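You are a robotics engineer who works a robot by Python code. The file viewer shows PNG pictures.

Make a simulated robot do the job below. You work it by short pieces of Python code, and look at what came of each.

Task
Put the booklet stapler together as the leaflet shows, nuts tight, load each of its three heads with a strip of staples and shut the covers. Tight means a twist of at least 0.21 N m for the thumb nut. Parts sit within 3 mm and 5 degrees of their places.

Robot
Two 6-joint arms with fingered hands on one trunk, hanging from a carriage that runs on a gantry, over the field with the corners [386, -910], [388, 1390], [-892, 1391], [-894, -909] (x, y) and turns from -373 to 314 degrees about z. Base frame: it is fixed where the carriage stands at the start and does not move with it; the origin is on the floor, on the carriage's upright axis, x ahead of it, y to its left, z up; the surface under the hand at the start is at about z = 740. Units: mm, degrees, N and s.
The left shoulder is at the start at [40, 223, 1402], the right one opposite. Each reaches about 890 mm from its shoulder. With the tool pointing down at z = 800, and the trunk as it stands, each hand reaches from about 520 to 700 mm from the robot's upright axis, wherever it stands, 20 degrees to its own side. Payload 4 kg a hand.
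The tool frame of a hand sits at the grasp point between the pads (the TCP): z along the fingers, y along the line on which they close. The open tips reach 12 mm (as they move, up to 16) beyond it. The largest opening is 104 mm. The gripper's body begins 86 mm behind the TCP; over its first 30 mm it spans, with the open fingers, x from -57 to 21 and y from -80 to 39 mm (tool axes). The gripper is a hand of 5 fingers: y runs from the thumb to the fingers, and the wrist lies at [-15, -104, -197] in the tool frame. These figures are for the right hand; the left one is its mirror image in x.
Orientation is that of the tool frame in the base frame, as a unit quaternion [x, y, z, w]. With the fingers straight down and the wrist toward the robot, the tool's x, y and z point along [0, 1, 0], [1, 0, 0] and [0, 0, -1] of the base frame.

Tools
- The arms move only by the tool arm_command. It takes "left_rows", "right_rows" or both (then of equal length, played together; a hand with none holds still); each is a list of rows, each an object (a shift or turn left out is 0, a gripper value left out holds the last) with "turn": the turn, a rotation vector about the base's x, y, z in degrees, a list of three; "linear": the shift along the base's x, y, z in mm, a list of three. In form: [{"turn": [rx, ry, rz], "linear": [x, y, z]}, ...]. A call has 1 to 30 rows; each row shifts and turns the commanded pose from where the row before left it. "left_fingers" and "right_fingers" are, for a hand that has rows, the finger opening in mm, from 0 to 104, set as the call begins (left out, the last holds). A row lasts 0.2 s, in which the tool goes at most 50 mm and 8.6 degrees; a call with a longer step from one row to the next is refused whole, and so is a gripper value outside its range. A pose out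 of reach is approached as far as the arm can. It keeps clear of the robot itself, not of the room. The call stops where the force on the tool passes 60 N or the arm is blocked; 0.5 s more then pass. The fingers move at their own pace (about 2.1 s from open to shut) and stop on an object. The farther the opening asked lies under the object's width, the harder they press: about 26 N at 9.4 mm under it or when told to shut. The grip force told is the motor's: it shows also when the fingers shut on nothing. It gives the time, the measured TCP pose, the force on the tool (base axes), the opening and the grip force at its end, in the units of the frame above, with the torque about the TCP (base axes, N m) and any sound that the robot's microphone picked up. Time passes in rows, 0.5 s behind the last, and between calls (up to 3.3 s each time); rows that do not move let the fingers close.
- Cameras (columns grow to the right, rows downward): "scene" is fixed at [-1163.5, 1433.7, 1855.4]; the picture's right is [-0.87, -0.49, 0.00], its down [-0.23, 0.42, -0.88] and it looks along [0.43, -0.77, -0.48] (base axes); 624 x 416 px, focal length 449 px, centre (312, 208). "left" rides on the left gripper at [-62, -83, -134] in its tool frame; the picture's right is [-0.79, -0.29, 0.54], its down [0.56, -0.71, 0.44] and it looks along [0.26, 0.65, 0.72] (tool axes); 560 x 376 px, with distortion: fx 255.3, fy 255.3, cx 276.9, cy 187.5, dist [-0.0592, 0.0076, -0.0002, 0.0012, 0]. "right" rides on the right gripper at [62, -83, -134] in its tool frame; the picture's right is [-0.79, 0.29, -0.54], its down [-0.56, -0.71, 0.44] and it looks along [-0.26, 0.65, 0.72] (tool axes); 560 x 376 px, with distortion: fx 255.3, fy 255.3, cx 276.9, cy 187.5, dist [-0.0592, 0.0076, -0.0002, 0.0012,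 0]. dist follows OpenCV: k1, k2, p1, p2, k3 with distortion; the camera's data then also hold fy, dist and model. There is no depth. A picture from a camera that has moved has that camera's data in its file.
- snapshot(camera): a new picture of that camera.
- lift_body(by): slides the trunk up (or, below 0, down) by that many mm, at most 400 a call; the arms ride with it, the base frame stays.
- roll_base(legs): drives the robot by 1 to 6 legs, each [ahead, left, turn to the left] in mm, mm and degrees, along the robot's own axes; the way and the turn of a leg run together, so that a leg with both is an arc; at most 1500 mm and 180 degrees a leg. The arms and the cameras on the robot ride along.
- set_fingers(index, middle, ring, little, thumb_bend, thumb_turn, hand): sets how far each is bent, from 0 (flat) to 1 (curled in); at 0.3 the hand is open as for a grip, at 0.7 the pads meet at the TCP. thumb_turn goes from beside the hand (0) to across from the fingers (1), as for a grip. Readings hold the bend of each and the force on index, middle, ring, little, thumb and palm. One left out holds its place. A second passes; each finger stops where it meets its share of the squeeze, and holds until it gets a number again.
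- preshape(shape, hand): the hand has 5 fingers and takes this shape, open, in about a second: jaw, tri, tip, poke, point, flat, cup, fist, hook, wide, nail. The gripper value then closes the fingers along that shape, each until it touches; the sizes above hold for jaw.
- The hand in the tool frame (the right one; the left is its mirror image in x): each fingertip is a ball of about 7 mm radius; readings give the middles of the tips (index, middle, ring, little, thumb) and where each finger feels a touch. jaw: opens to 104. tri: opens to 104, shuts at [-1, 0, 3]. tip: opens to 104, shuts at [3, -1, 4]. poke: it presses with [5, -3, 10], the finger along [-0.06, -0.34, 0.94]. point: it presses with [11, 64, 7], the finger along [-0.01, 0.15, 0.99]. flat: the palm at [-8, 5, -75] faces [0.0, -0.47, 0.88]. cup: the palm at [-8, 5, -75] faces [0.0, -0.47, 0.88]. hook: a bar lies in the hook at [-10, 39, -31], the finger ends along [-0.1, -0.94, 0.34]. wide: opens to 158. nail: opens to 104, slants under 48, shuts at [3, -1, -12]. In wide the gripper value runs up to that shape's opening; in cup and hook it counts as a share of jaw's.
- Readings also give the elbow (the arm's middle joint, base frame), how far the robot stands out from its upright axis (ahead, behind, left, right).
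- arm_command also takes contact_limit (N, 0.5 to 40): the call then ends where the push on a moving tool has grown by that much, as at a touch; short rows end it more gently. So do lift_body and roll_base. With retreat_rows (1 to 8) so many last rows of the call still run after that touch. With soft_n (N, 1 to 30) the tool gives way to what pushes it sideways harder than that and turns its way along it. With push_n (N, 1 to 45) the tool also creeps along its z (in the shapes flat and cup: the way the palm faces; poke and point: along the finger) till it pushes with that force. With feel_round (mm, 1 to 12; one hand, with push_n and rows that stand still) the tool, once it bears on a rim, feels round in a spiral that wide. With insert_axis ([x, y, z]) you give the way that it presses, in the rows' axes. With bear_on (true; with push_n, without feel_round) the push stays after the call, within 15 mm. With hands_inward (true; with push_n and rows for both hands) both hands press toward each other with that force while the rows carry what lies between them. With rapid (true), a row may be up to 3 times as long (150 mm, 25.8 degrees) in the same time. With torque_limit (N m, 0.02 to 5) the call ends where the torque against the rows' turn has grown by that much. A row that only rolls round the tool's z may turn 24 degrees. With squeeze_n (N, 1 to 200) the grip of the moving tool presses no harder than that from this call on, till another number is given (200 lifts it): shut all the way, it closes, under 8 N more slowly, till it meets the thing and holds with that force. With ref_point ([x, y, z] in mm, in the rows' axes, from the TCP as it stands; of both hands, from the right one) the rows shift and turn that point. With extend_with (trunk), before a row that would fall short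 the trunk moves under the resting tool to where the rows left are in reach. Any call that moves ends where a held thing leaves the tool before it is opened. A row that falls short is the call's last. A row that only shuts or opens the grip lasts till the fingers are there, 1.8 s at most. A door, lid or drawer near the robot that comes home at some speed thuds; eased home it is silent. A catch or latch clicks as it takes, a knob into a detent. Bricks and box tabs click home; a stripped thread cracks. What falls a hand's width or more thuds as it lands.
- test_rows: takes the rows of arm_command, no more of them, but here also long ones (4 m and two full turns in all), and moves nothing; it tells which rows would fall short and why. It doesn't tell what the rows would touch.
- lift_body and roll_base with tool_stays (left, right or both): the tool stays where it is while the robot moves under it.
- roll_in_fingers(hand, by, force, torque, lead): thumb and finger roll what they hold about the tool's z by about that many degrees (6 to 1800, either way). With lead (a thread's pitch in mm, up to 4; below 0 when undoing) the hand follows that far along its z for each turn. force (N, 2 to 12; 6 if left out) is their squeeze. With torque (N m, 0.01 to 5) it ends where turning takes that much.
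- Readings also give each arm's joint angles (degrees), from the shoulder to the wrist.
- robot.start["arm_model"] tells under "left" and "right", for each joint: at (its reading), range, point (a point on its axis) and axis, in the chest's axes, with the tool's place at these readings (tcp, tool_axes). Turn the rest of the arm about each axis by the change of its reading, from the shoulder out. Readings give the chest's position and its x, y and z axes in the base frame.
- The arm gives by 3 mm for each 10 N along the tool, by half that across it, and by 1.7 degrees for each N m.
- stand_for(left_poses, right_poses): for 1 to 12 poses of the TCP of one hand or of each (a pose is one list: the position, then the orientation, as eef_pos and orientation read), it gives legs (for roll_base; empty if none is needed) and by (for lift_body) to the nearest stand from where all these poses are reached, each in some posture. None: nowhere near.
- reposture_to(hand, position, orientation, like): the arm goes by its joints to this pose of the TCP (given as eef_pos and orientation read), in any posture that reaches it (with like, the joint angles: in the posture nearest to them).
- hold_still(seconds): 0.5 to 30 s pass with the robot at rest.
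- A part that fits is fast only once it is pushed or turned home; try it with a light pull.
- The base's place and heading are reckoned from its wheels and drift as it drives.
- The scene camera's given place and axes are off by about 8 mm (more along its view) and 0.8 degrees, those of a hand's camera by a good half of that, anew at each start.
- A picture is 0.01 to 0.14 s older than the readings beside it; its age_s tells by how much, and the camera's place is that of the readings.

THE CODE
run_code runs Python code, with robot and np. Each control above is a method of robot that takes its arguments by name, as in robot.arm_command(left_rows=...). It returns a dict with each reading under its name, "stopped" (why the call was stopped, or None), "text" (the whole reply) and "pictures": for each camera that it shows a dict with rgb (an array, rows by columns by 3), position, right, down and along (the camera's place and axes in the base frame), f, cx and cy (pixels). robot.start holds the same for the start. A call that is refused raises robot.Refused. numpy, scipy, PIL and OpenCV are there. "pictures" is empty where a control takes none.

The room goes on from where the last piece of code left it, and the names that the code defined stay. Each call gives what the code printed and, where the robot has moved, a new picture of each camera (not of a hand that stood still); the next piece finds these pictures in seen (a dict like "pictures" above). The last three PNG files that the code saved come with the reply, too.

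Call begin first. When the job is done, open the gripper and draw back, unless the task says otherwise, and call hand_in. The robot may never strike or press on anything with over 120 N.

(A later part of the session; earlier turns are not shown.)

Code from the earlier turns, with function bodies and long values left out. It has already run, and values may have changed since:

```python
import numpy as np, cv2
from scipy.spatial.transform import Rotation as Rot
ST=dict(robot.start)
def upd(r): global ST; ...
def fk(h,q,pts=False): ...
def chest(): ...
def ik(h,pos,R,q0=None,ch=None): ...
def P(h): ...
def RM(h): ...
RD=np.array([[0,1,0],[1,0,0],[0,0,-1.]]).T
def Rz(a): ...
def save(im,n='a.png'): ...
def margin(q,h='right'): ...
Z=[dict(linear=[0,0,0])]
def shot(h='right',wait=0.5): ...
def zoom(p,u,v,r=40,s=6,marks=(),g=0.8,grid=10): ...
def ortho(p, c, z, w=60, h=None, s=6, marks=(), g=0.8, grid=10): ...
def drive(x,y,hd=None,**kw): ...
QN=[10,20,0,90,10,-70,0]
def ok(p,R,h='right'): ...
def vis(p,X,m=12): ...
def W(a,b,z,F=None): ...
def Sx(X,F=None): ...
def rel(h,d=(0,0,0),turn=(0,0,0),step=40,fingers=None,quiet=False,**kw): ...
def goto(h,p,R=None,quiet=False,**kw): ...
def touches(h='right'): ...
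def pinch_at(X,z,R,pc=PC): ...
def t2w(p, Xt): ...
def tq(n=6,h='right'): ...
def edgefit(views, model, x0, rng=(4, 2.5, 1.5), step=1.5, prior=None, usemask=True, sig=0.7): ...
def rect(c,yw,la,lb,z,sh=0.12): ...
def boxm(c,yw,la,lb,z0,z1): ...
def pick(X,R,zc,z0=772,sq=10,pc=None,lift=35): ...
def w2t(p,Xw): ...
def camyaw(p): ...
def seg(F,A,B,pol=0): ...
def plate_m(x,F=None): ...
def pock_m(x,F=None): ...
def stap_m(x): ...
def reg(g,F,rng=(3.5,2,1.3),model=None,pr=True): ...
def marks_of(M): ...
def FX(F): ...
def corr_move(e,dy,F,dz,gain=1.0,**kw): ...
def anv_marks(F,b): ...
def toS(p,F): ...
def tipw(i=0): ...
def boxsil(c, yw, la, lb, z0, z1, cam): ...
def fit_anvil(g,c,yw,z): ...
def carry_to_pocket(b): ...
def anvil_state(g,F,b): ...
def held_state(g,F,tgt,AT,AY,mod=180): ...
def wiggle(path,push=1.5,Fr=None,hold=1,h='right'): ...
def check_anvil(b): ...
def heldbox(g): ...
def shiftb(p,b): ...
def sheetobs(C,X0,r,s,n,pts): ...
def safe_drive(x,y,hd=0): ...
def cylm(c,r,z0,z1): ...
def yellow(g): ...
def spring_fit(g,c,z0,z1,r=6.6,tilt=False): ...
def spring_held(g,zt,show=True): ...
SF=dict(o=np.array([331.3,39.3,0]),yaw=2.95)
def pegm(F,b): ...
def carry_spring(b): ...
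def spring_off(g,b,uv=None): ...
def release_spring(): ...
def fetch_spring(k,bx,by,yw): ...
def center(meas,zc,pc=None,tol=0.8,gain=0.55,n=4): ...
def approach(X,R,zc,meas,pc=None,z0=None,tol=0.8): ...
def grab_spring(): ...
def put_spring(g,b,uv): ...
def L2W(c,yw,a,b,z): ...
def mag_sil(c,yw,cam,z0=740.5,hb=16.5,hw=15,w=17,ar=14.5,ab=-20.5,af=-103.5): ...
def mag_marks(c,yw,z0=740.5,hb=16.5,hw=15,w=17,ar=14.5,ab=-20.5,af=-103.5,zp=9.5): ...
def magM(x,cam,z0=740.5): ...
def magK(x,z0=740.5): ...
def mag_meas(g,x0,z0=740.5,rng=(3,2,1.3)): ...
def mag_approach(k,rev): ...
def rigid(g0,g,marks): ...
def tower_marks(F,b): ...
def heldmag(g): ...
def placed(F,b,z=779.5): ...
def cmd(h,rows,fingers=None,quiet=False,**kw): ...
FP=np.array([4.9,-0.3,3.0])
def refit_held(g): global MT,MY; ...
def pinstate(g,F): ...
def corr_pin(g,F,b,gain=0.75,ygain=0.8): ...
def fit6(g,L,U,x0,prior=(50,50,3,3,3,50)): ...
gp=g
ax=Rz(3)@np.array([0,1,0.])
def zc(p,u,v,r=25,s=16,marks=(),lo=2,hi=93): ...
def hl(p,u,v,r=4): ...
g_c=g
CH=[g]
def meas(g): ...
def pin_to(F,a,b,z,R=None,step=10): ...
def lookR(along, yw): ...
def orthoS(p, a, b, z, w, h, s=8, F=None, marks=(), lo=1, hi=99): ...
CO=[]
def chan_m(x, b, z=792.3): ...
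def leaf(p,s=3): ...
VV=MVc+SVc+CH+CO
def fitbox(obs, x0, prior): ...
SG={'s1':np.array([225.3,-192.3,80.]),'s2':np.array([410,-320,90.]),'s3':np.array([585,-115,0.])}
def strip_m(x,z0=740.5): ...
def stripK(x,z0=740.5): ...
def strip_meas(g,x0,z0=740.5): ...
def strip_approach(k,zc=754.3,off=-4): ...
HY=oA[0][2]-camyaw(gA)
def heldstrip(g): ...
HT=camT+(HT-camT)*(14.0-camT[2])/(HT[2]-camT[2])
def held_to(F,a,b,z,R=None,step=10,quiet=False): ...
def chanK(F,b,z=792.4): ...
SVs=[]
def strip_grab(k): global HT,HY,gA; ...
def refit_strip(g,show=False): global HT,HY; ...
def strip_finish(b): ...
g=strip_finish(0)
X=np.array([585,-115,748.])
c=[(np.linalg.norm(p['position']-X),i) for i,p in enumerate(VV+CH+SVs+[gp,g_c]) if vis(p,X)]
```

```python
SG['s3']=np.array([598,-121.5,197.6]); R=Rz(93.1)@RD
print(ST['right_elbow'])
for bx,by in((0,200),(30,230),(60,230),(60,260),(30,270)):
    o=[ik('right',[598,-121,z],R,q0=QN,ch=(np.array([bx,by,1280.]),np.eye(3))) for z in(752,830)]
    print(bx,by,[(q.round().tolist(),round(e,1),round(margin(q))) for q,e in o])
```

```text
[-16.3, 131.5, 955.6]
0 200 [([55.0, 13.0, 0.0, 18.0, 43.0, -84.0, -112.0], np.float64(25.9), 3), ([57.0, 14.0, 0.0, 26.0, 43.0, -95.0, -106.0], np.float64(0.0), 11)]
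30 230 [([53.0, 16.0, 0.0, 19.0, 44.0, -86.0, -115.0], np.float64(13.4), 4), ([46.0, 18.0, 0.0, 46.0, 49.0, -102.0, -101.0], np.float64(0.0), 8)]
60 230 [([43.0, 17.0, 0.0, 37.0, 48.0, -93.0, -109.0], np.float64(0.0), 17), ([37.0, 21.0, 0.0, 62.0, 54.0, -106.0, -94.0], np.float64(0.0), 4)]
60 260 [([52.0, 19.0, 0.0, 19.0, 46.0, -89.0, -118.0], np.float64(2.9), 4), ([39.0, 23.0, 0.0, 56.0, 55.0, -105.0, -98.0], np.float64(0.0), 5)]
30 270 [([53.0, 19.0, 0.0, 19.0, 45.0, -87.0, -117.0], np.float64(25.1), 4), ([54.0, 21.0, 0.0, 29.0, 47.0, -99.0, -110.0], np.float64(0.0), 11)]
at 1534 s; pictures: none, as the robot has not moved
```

```python
HS=[((7,15,4),9),((8,28,-22),11),((10,36,-50),13),((8,28,-80),18),((-15,20,-88),26),((-42,10,-92),22),((-10,12,-52),18),((-27,10,-58),18),((-43,6,-63),17),
    ((0,-20,3),9),((2,-38,-25),13),((2,-52,-55),19),((-2,-55,-90),26),((-18,-20,-110),42),((-18,-55,-145),45),((-15,-104,-197),50),((62,-86,-140),27),((35,-90,-160),25)]
def obst(cov=(120,120,120)):
    O={}
    for b,an,nm in zip((85,0,-85),cov,'LCR'):
        d=np.array([-np.cos(np.radians(an+3.3)),0,np.sin(np.radians(an+3.3))]); n=np.array([-d[2],0,d[0]])  # n: underside
        pts=[]
        for s in np.arange(0,146,5):
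            for bb in(-13,0,13):
                for t in((-5,3) if s<45 else(-5,5,16)):
                    q=np.array([126.5,0,812])+d*s+n*t; pts.append(W(q[0],b+bb,q[2],SF))
        for a in(114,128,142):
            for bb in(-18.5,18.5):
                for z in(760,780,800,820): pts.append(W(a,b+bb,z,SF))
        O['cov'+nm]=np.array(pts)
    up=np.array([np.sin(np.radians(25)),0,np.cos(np.radians(25))])
    O['leaf']=np.array([np.array([505,y,741.])+up*s for y in np.arange(185,590,12) for s in np.arange(0,305,12)])
    return O
OB=obst()
def clear(p,R,b=None,q0=None,O=None,h='right'):
    O=OB if O is None else O
    ch=chest() if b is None else (np.array([b[0],b[1],b[3] if len(b)>3 else 1280.]),Rz(b[2] if len(b)>2 else 0))
    q,e=ik(h,p,R,q0=QN if q0 is None else q0,ch=ch); _,_,J=fk(h,q,True); J=ch[0]+(ch[1]@J.T).T
    S=[(np.array(p)+R@np.array(c),r,'h%d'%i) for i,(c,r) in enumerate(HS)]
    S+=[(J[3]+(J[5]-J[3])*t,55,'fore') for t in np.linspace(0,1,12)]+[(J[1]+(J[3]-J[1])*t,65,'upper') for t in np.linspace(0,1,8)]
    out={}
    for k,X in O.items():
        d=[(np.linalg.norm(X-c,axis=1).min()-r,n) for c,r,n in S]; m=min(d); out[k]=(round(m[0]),m[1])
    return q.round().tolist(),round(e,1),round(margin(q)),J[3].round().tolist(),out
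print(clear(P('right'),RM('right'),q0=ST['right_joint angles']))
for z in(753,800,840): print(clear(pinch_at(SG['s3'],z,R),R,(70,215)))
print(clear(W(24,0,800,SF),Rz(-104)@RD,(-151,403)))
```

```text
([11.0, 7.0, 0.0, 89.0, -30.0, -97.0, 80.0], np.float64(0.0), 13, [-15.0, 134.0, 955.0], {'covL': (125, 'h16'), 'covC': (118, 'h16'), 'covR': (126, 'h1'), 'leaf': (225, 'h16')})
([38.0, 17.0, 0.0, 47.0, 49.0, -95.0, -104.0], np.float64(0.0), 15, [336.0, -107.0, 1039.0], {'covL': (217, 'h3'), 'covC': (142, 'h3'), 'covR': (82, 'fore'), 'leaf': (262, 'h2')})
([35.0, 19.0, 0.0, 61.0, 52.0, -102.0, -96.0], np.float64(0.0), 8, [321.0, -117.0, 1029.0], {'covL': (209, 'h3'), 'covC': (129, 'h3'), 'covR': (62, 'h3'), 'leaf': (259, 'h2')})
([34.0, 20.0, 0.0, 69.0, 55.0, -107.0, -90.0], np.float64(0.0), 3, [316.0, -126.0, 1029.0], {'covL': (204, 'h3'), 'covC': (122, 'h3'), 'covR': (47, 'h3'), 'leaf': (257, 'h2')})
([24.0, -2.0, 0.0, 68.0, -38.0, -101.0, 101.0], np.float64(0.0), 9, [57.0, 191.0, 978.0], {'covL': (43, 'h16'), 'covC': (59, 'h16'), 'covR': (87, 'h1'), 'leaf': (138, 'h16')})
at 1534 s; pictures: none, as the robot has not moved
```

```python
rel('left',[-70,0,40],step=25)
goto('right',[310,-40,850],Rz(-20)@RD,step=20,quiet=True)
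drive(-151,215,0)
print(ok([340,-215,835],R))
goto('right',[345,-215,835],R,step=20)
drive(70,215,0)
print(clear(P('right'),RM('right'),q0=ST['right_joint angles']))
goto('right',[612,-128,800],R,step=20)
g=shot(); save(ortho(g,SG['s3'][:2],751.3,70,100,7),'a.png')
```

```text
left t=1534.0 p=[ 315.3  822.5 1054. ] F=[0.0, 0.0, -0.4] T=[0.06, 0.0, 0.0] gap=103.5 gf=0.0 ff=[0.1, 0.0, 0.1, 0.0, 0.1, 0.0] stop=None left hand out of reach, approached as far as the arm can: row 1 (row 1: the arm can't take that pose from this posture; short by 20.0 mm and 0.0 degrees) | left joints allow a turn about the tool's z of: [0.0, -30.0]
base [-150.2   219.9    -0.44] R [ 307.8 -223.4  850.1] L [ 317.2  640.1 1051.5] None 
(True, [32.0, 31.0, 0.0, 63.0, 63.0, -107.0, -98.0], np.float64(0.0))
right t=1544.5 p=[ 342.8 -214.2  835.4] F=[-0.8, -0.1, 0.1] T=[-0.02, 0.04, -0.02] gap=23.4 gf=0.2 ff=[0.0, 0.0, 0.0, 0.0, 0.1, 0.0] stop=None err [-2.2  0.8  0.4] [0.23 0.12 0.45] []
base [ 66.6  216.4   -0.26] R [ 564.1 -217.9  835.2] L [ 534.1  636.6 1051.8] None 
([34.0, 30.0, 0.0, 60.0, 62.0, -107.0, -100.0], np.float64(0.0), 3, [298.0, -181.0, 1054.0], {'covL': (293, 'h2'), 'covC': (208, 'h2'), 'covR': (124, 'h2'), 'leaf': (355, 'h2')})
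right t=1549.1 p=[ 612.5 -128.3  798.3] F=[-0.2, 0.3, -0.8] T=[0.02, 0.03, 0.0] gap=22.9 gf=0.0 ff=[0.0, 0.0, 0.0, 0.1, 0.0, 0.1] stop=None err [ 0.5 -0.3 -1.7] [-0.23  0.11 -0.01] []
at 1550 s; pictures: scene, right, left, a.png
```

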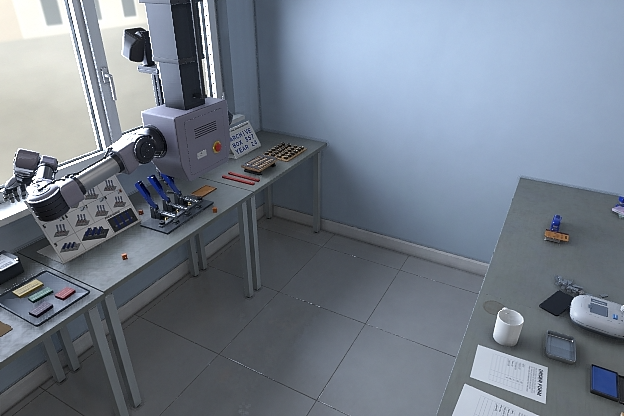

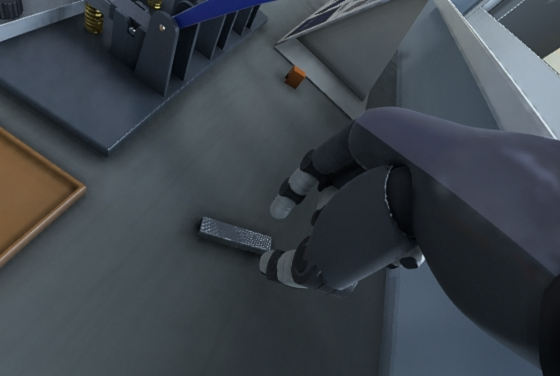

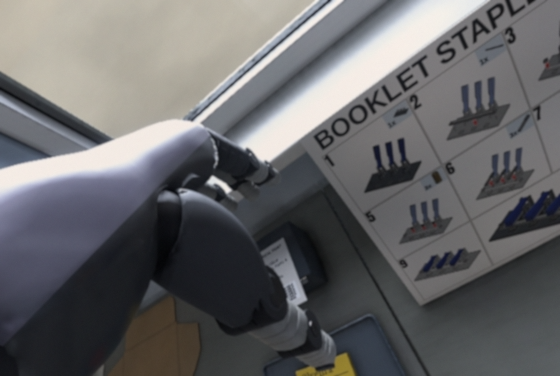

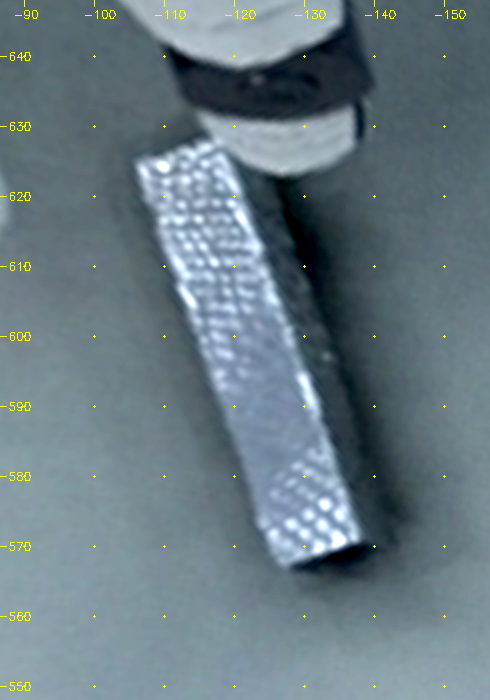

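```python
GB=[g]; SG['s3']=np.array([598,-122,199.1]); cmd('right',Z*2,fingers=27,quiet=True)
g=strip_approach('s3',zc=754.0); GB.append(g)
```

```text
(array([ 596.7 , -122.15,  198.75]), 0.06, 28)
off [-2.8   1.17 -0.61]
(array([ 597.24, -122.33,  198.81]), 0.25, 24)
off [-1.37  0.24  1.11]
(array([ 596.74, -123.12,  198.28]), 0.1, 30)
off [-0.22  0.56 -0.63]
right t=1557.8 p=[ 602.  -121.   755.6] F=[-0.5, 0.4, 0.1] T=[0.03, 0.0, 0.01] gap=24.7 gf=0.1 ff=[0.0, 0.0, 0.0, 0.1, 0.0, 0.1] stop=None
at 1558 s; pictures: scene, right, a.png
```

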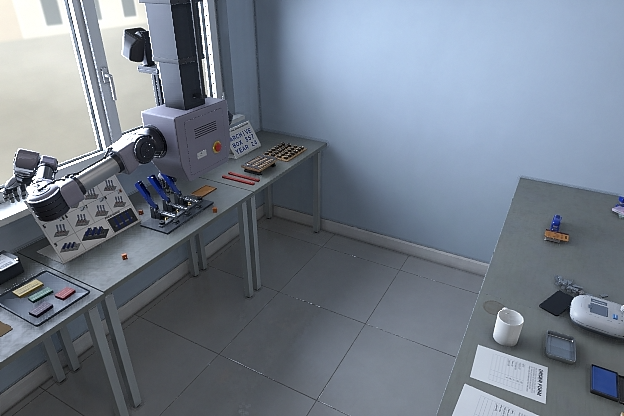

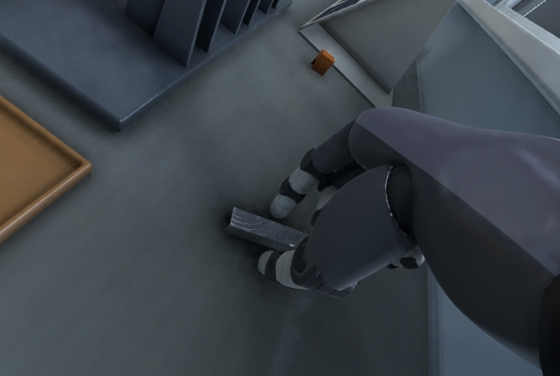

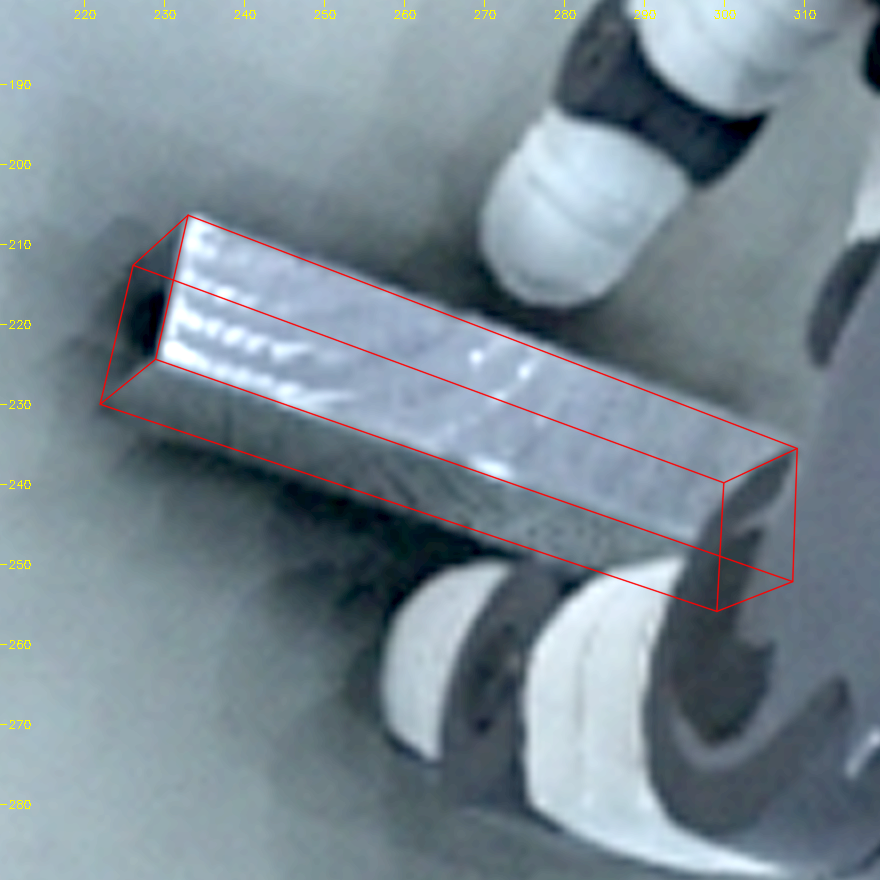

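```python
rel('right',[0,0,-0.7]); strip_grab('s3')
```

```text
right t=1558.2 p=[ 602.3 -119.5  753.3] F=[0.1, 0.0, 0.5] T=[0.0, 0.0, 0.04] gap=24.7 gf=0.2 ff=[0.1, 0.0, 0.1, 0.0, 0.0, 0.1] stop=None right joints allow a turn about the tool's z of: [230.0, 0.0]
right t=1561.3 p=[ 602.3 -119.5  753.3] F=[0.1, -0.4, 0.9] T=[0.01, 0.02, 0.01] gap=8.3 gf=6.3 ff=[5.8, 0.0, 0.0, 0.0, 5.9, 0.0] stop=None right joints allow a turn about the tool's z of: [230.0, 0.0]
[array([4.5, 5.4, 3.9]), array([ 1.1, -7. ,  2.5])]
(array([ 597.57, -121.94,  199.5 ]), 0.13, 16)
[ 4.02 -1.05 13.24] 104.81538832788435 12.799999999999955
[ 4.11 -1.18 13.02]
right t=1563.4 p=[ 604.  -120.3  782. ] F=[0.4, 0.6, -0.2] T=[0.0, 0.01, 0.06] gap=9.3 gf=5.8 ff=[5.5, 0.1, 0.1, 0.0, 5.5, 0.1] stop=None right joints allow a turn about the tool's z of: [240.0, -20.0]
[array([5. , 5.5, 4.4]), array([ 1.8, -7.3,  2.9])]
at 1564 s; pictures: scene, right, a.png
```

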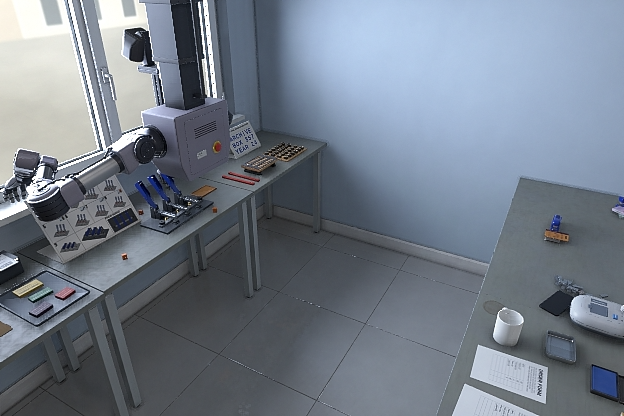

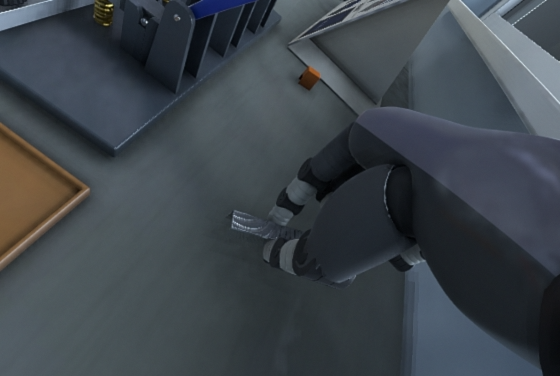

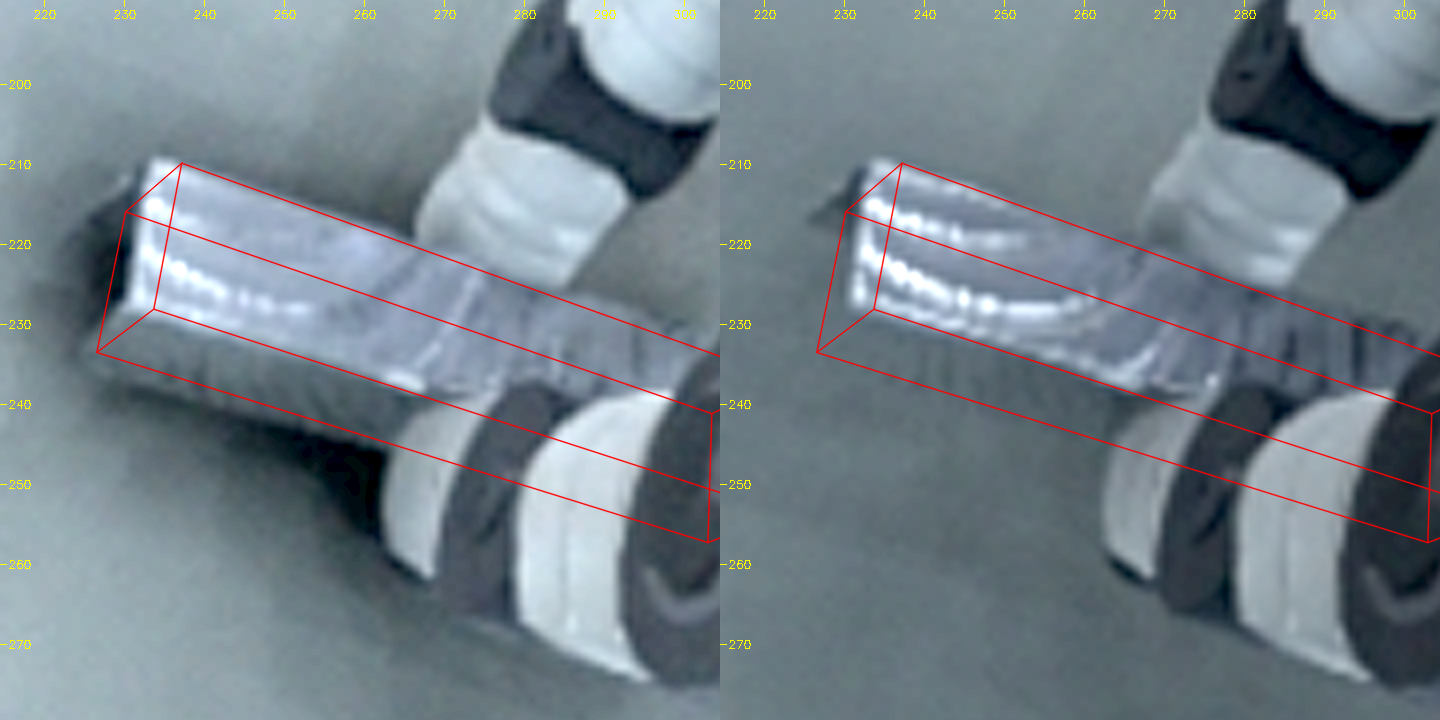

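```python
g=shot(); HT=HT+np.array([2.7,-0.9,0]); HY+=1.5; refit_strip(g); im0=zoom(g,260,235,45,8,marks=heldstrip(g),g=0.7)
for p in([625,-30,775],[635,20,770]): print(clear(p,R,q0=ST['right_joint angles']))
save(im0,'a.png'); GB.append(g)
save(np.hstack([zoom(p,335,75,75,4,g=0.6) for p in(GB[0],GB[1],g)]),'b.png')
```

```text
refit [-0.44 -0.91  0.  ] 0.41 (0.12, 23)
([38.0, 8.0, 0.0, 52.0, 43.0, -96.0, -96.0], np.float64(0.0), 14, [341.0, -54.0, 1034.0], {'covL': (145, 'h3'), 'covC': (92, 'fore'), 'covR': (22, 'fore'), 'leaf': (177, 'h3')})
([40.0, 2.0, 0.0, 50.0, 39.0, -93.0, -94.0], np.float64(0.0), 16, [349.0, -23.0, 1037.0], {'covL': (121, 'h3'), 'covC': (54, 'fore'), 'covR': (0, 'fore'), 'leaf': (133, 'h3')})
at 1564 s; pictures: scene, a.png, b.png
```

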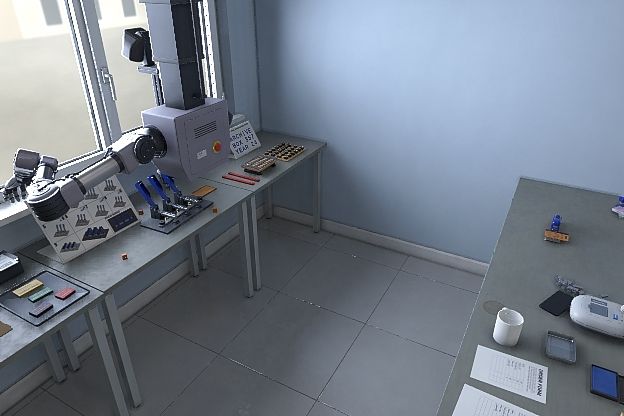

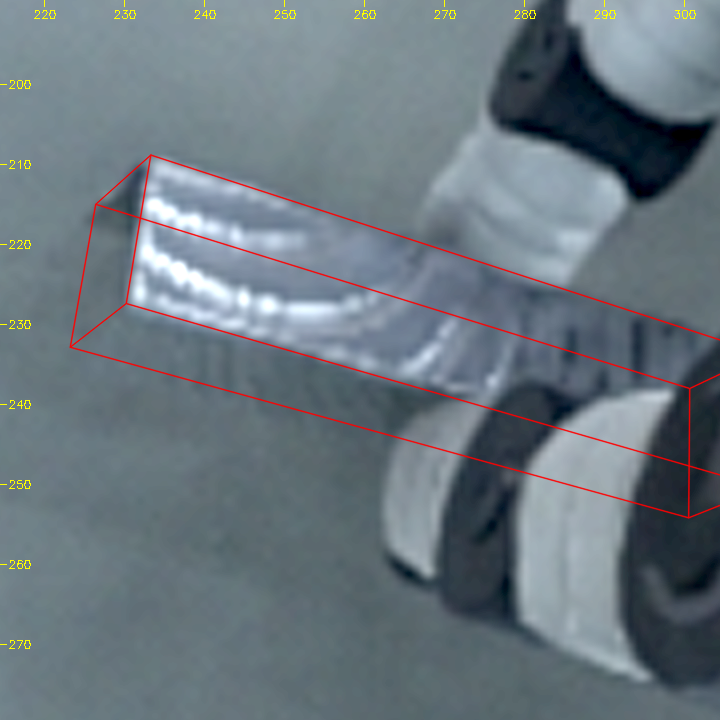

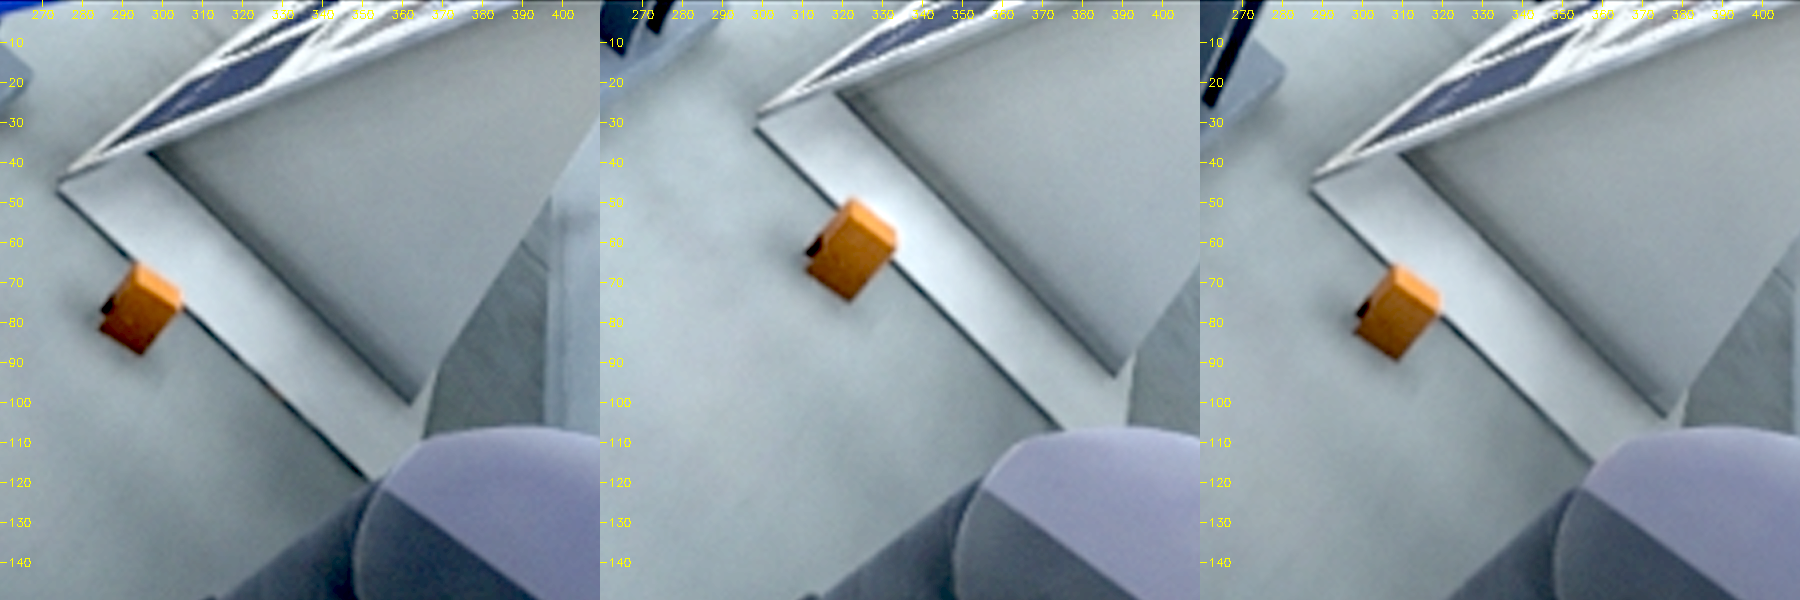

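```python
goto('right',[564,-216,835],R,step=20,quiet=True)
drive(-151,216,0)
goto('right',[310,-215,850],Rz(0)@RD,step=20,quiet=True)
goto('right',[310,-170,850],Rz(-70)@RD,step=20,quiet=True)
drive(-151,488,0)
g=shot(); refit_strip(g)
Rs=Rz(2.95-HY)@RD
held_to(SF,31.5,85,815,Rs,step=15,quiet=True)
held_to(SF,31.5,85,796,Rs,step=5)
g=shot(); print(Sx(t2w(g,HT),SF),HY+camyaw(g))
save(zoom(g,245,228,45,8,marks=heldstrip(g)+chanK(SF,85),g=0.6),'a.png'); save(zc(g,240,232,38,12),'b.png')
```

```text
base [-150.    215.5    -0.25] R [ 345.9 -216.   833.5] L [ 315.7  636.7 1051.7] None 
base [-152.1   483.7    -0.24] R [309.8  97.3 850.2] L [ 314.7  904.9 1053.5] None 
refit [0.69 1.81 0.  ] -0.35 (0.08, 21)
right t=1584.5 p=[352.4 123.2 810.3] F=[0.7, -0.8, 0.8] T=[-0.01, 0.02, 0.07] gap=8.1 gf=6.2 ff=[5.7, 0.1, 0.2, 0.1, 5.7, 0.0] stop=None err [ 1.31 -1.25  1.28] [0.   0.   0.21] []
[ 32.09  85.14 796.32] 3.120672012180961
at 1585 s; pictures: scene, right, left, a.png, b.png
```

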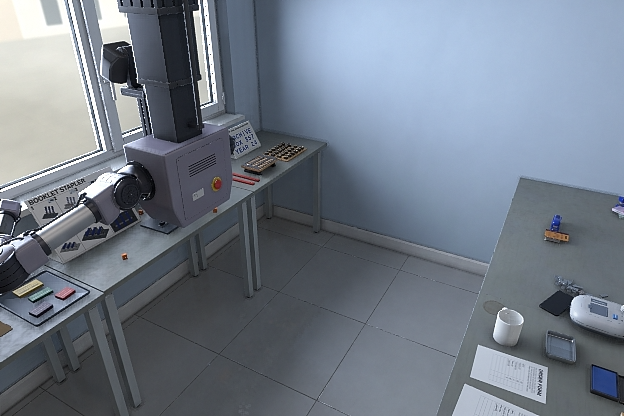

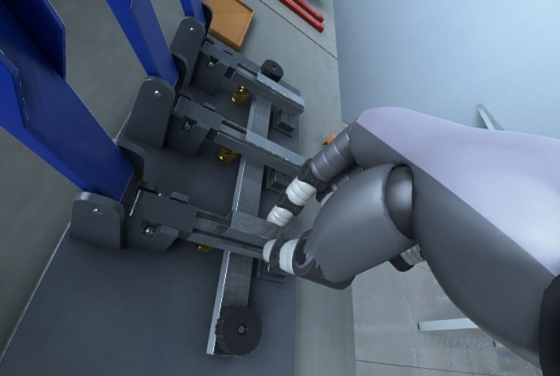

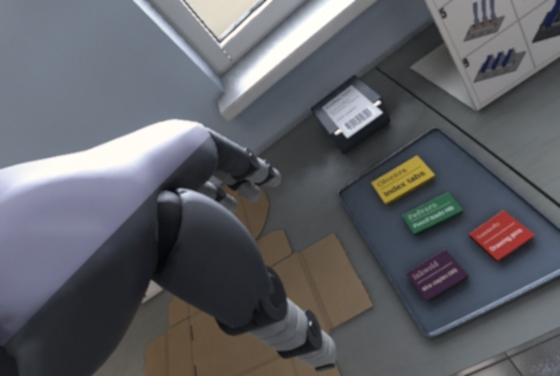

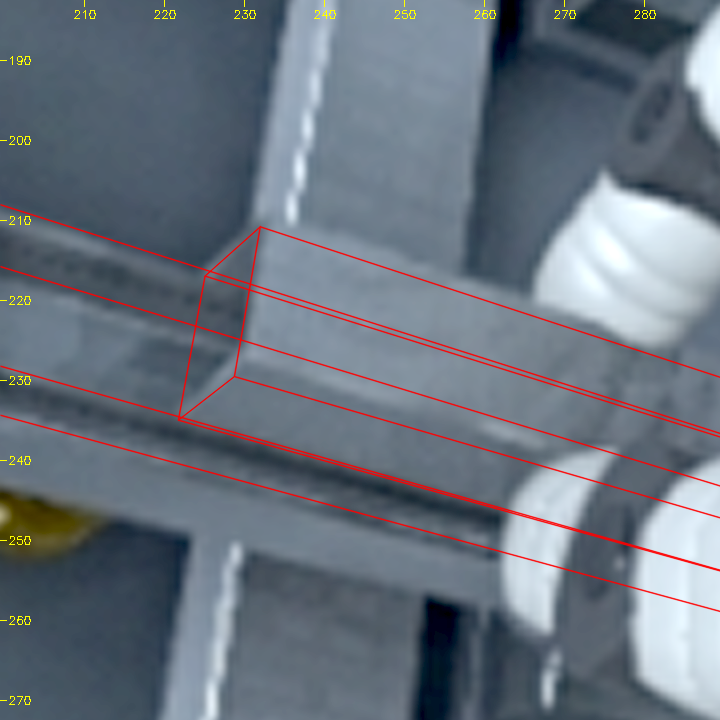

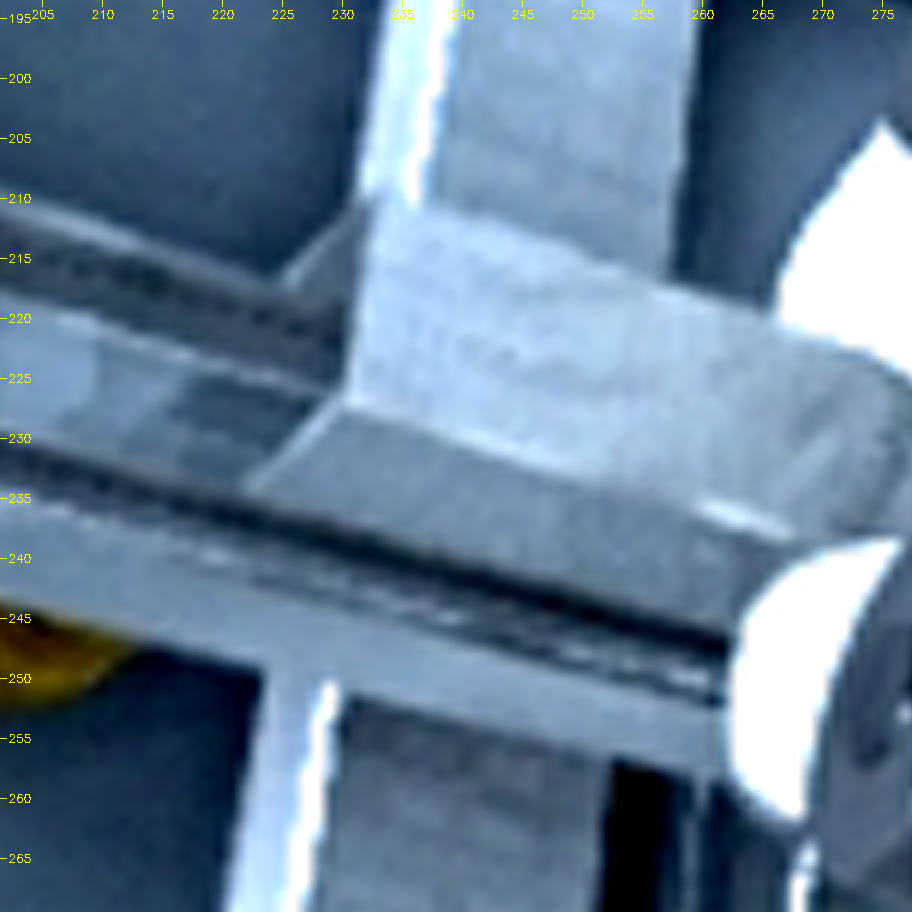

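```python
cmd('right',[dict(linear=[0,0.15,-1.0])]*3+Z)
g=shot(); print(Sx(t2w(g,HT),SF),HY+camyaw(g))
save(zc(g,240,232,38,12),'a.png')
```

```text
right t=1586.0 p=[352.3 123.  807.5] F=[0.6, -0.3, -0.2] T=[-0.01, 0.01, -0.01] gap=8.1 gf=6.0 ff=[5.8, 0.1, 0.0, 0.0, 5.8, 0.1] stop=None right joints allow a turn about the tool's z of: [30.0, -220.0]
[ 32.5   85.1  793.93] 3.0548429405514383
at 1587 s; pictures: scene, a.png
```

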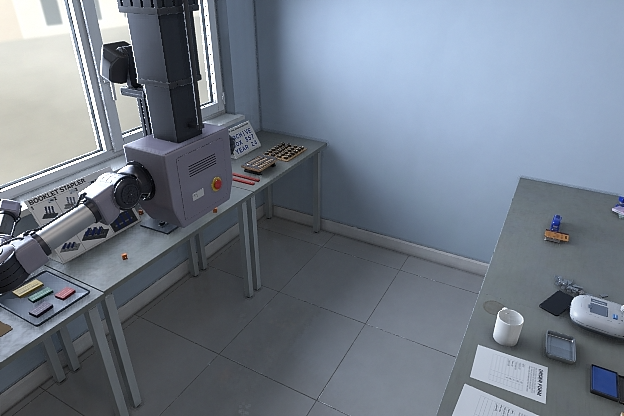

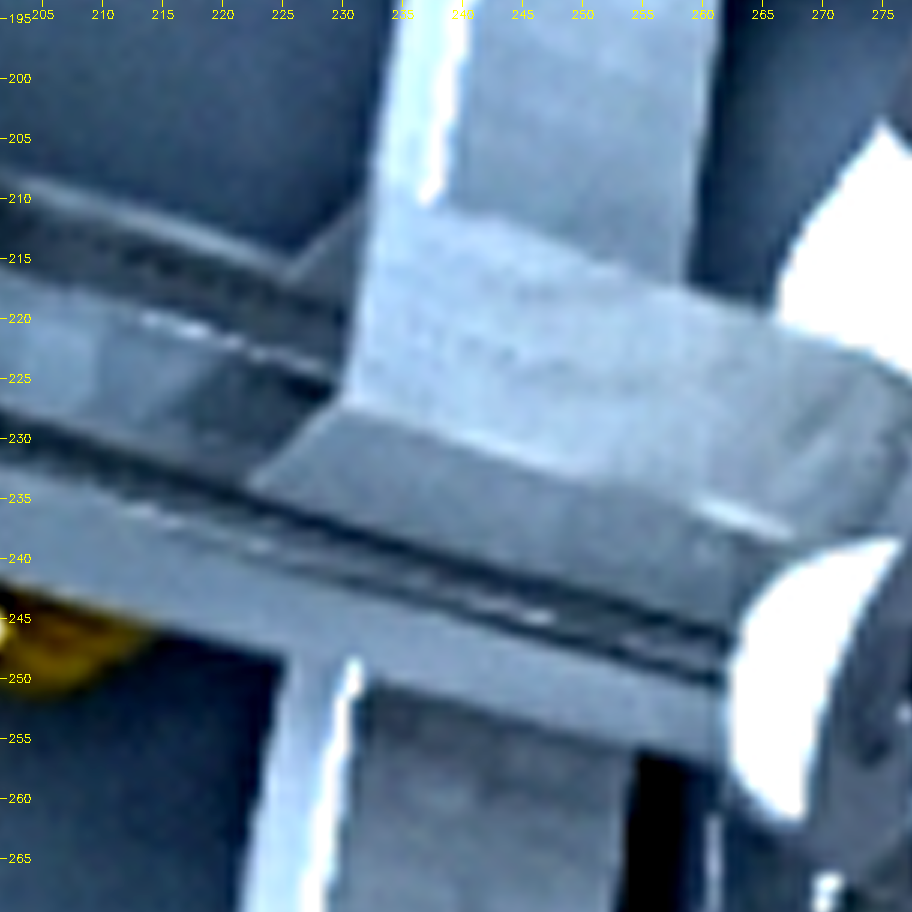

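```python
cmd('right',[dict(linear=[0,0.35,-0.3])]*2+Z,quiet=True)
rel('right',[0,0,-9],step=0.7,contact_limit=1.3)
g=shot(); print(Sx(t2w(g,HT),SF),HY+camyaw(g),touches(),tq(2))
save(zc(g,240,232,38,12),'a.png')
```

```text
right t=1589.8 p=[351.8 123.9 801. ] F=[-0.8, -1.6, 0.8] T=[0.02, 0.0, -0.01] gap=7.9 gf=5.7 ff=[6.0, 0.0, 0.0, 0.0, 5.4, 0.1] stop=stopped in row 10 (right hand): the force on the tool changed by as much as was asked; the commanded pose now lies on the row's line, as far along as the tool got right joints allow a turn about the tool's z of: [40.0, -230.0] | stopped in row 10 (right hand): the force on the tool changed by as much as was asked; the commanded pose now lies on the row's line, as far along as the tool got
[ 32.05  84.56 787.76] 3.110234496388699 [array([4.6, 4.5, 5.3]), array([ 1.4, -8.4,  2.9])] (array([-0.01,  0.  ,  0.  ]), array([ 0.  , -0.2 ,  0.93]))
at 1591 s; pictures: scene, right, a.png
```

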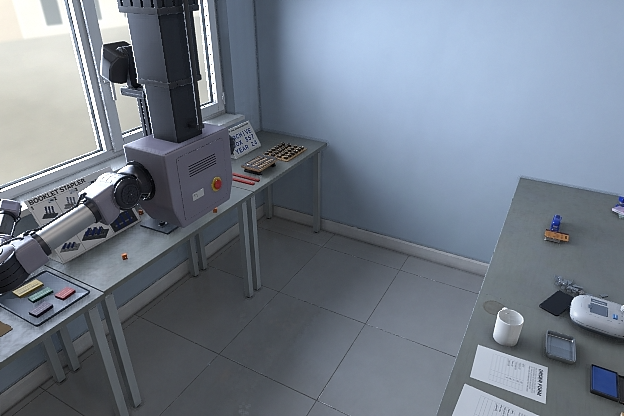

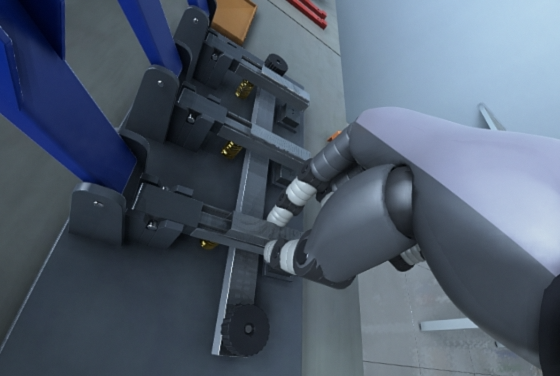

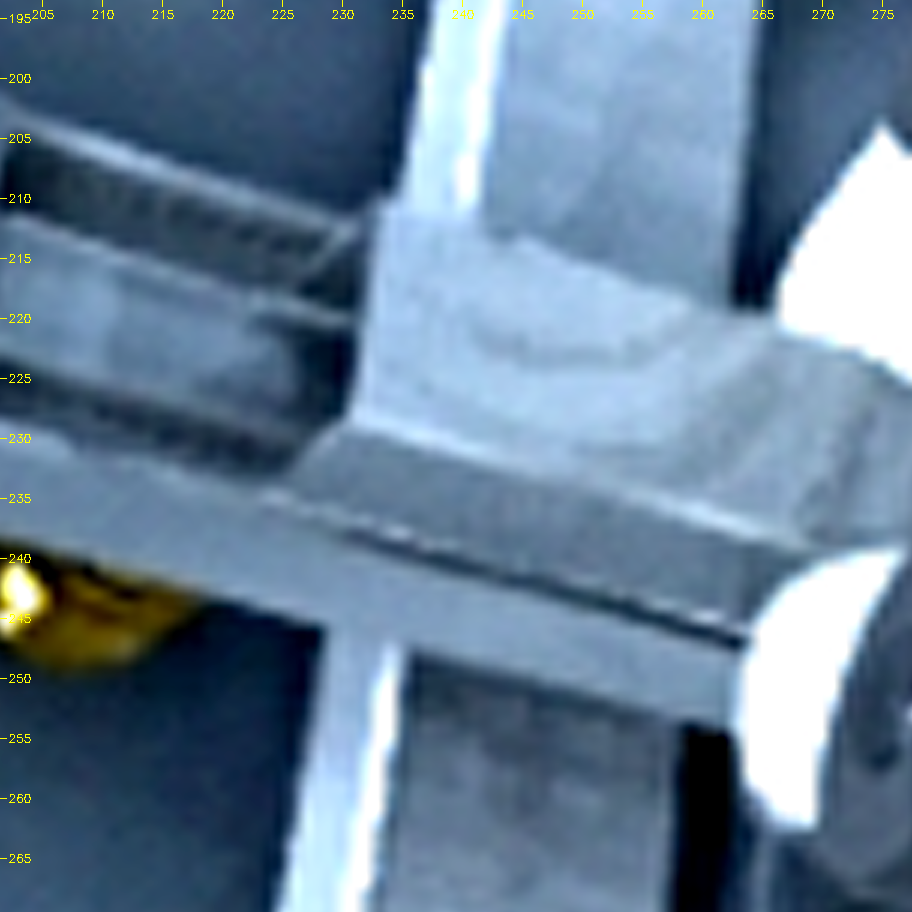

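```python
g=strip_finish(85)
```

```text
right t=1594.9 p=[346.5 124.2 802.7] F=[0.7, 0.1, 0.3] T=[-0.02, -0.01, 0.0] gap=7.5 gf=6.1 ff=[5.5, 0.0, 0.0, 0.1, 5.6, 0.0] stop=stopped in row 12 (right hand): the force on the tool changed by as much as was asked; the commanded pose now lies on the row's line, as far along as the tool got right joints allow a turn about the tool's z of: [30.0, -220.0] | stopped in row 12 (right hand): the force on the tool changed by as much as was asked; the commanded pose now lies on the row's line, as far along as the tool got
[ 27.51  84.97 789.82] (array([-0.03, -0.01,  0.01]), array([0.7 , 0.11, 0.17]))
right t=1599.1 p=[347.1 123.4 801. ] F=[0.3, 0.1, -0.2] T=[0.01, 0.02, -0.01] gap=22.9 gf=0.0 ff=[0.0, 0.0, 0.0, 0.0, 0.0, 0.1] stop=None right joints allow a turn about the tool's z of: [30.0, -220.0]
right t=1603.1 p=[304.8  57.  824.4] F=[0.6, -0.3, 0.7] T=[-0.03, 0.04, 0.02] gap=22.9 gf=0.0 ff=[0.0, 0.2, 0.1, 0.1, 0.1, 0.0] stop=None err [ 1.49 -0.88  0.4 ] [ 0.11  0.   -0.14] []
at 1604 s; pictures: scene, right, a.png, b.png
```

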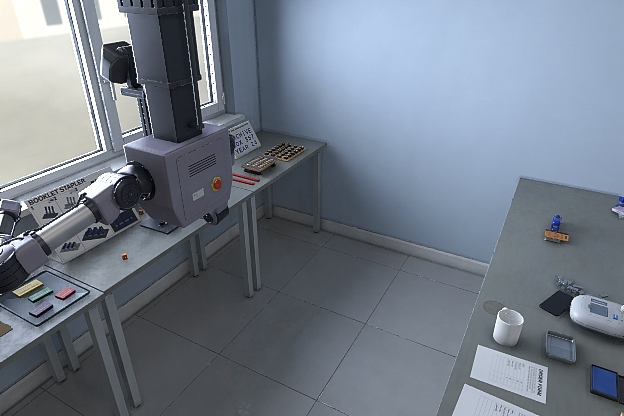

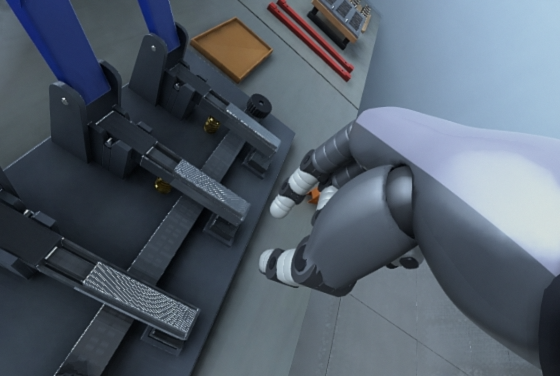

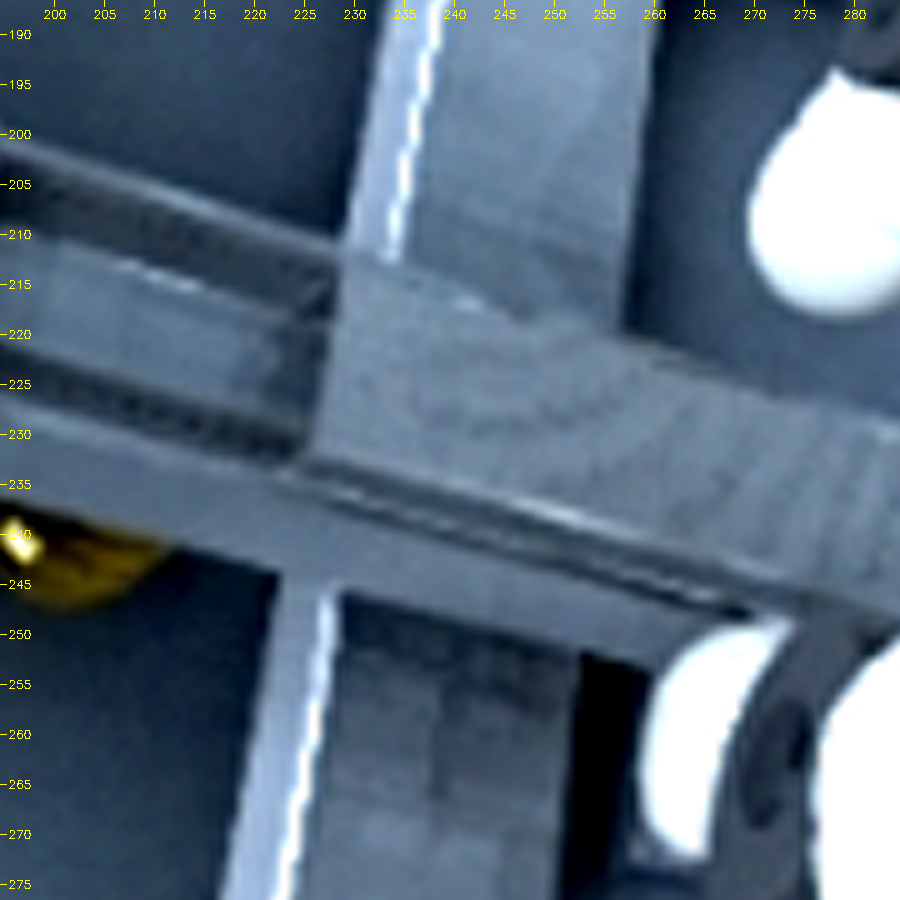

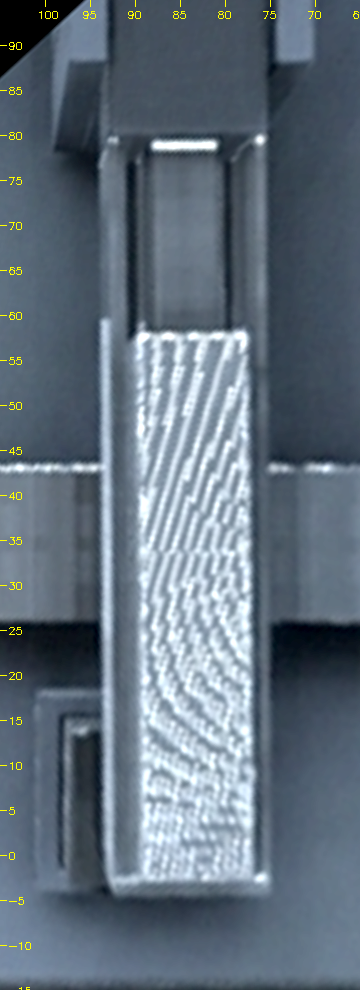

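```python
goto('right',W(10,60,840,SF),Rz(-87)@RD,step=20,quiet=True)
upd(robot.preshape(shape='poke',hand='right')); upd(robot.hold_still(seconds=2))
Rv=Rz(-87)@RD
def press(a,b,z0,f=4,R=None,F=SF):
    R=Rv if R is None else R
    goto('right',W(a,b,z0+22,F)-R@FP,R,step=15,quiet=True)
    goto('right',W(a,b,z0+12,F)-R@FP,R,step=5,quiet=True)
    rel('right',[0,0,-12],step=0.7,contact_limit=1.2,quiet=True); print('touch',Sx(tipw(),F))
    r=cmd('right',Z*8,push_n=f,insert_axis=[0,0,-1]); print('pressed',Sx(tipw(),F))
    rel('right',[0,0,16],step=3,quiet=True)
press(42,84,793)
```

```text
touch [ 41.83  83.83 802.17]
right t=1615.9 p=[365.  123.5 805.4] F=[-1.5, 1.1, 5.2] T=[0.02, -0.04, -0.01] gap=0.1 gf=0.0 ff=[4.9, 0.1, 0.0, 0.0, 0.0, 0.0] stop=None right joints allow a turn about the tool's z of: [90.0, -230.0]
pressed [ 43.28  82.65 802.58]
at 1617 s; pictures: scene, right
```

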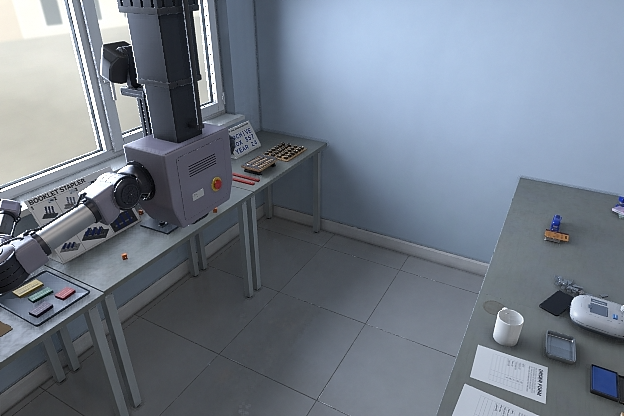

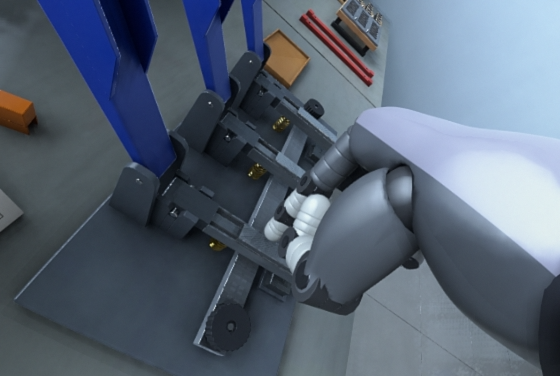

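```python
Rp=Rot.from_rotvec(np.radians(-14)*ax).as_matrix()@Rz(-87)@RD
def probe(a,b,z0,R=None,F=SF,n=2):
    R=Rv if R is None else R
    goto('right',W(a,b,z0+20,F)-R@FP,R,step=15,quiet=True)
    goto('right',W(a,b,z0+12,F)-R@FP,R,step=5,quiet=True)
    out=[]
    for i in range(n):
        rel('right',[0,0,-14],step=0.6,contact_limit=1.2,quiet=True); out.append(Sx(tipw(),F)); out.append(Sx(t2w(shot(),ST['right_fingertips'][0]),F))
        rel('right',[0,0,3],step=3,quiet=True)
    rel('right',[0,0,14],step=4,quiet=True); print((a,b),np.mean(out,0),[round(o[2],1) for o in out])
for a in(8,48,68,88): probe(a,84.3,793,Rp)
```

```text
(8, 84.3) [  9.29  84.28 804.18] [np.float64(804.4), np.float64(804.7), np.float64(803.1), np.float64(804.6)]
(48, 84.3) [ 47.51  83.97 803.8 ] [np.float64(804.8), np.float64(803.0), np.float64(804.3), np.float64(803.0)]
(68, 84.3) [ 67.03  85.45 799.15] [np.float64(800.0), np.float64(798.8), np.float64(799.2), np.float64(798.7)]
(88, 84.3) [ 89.04  85.27 803.14] [np.float64(803.9), np.float64(802.8), np.float64(802.9), np.float64(802.9)]
at 1661 s; pictures: scene, right
```

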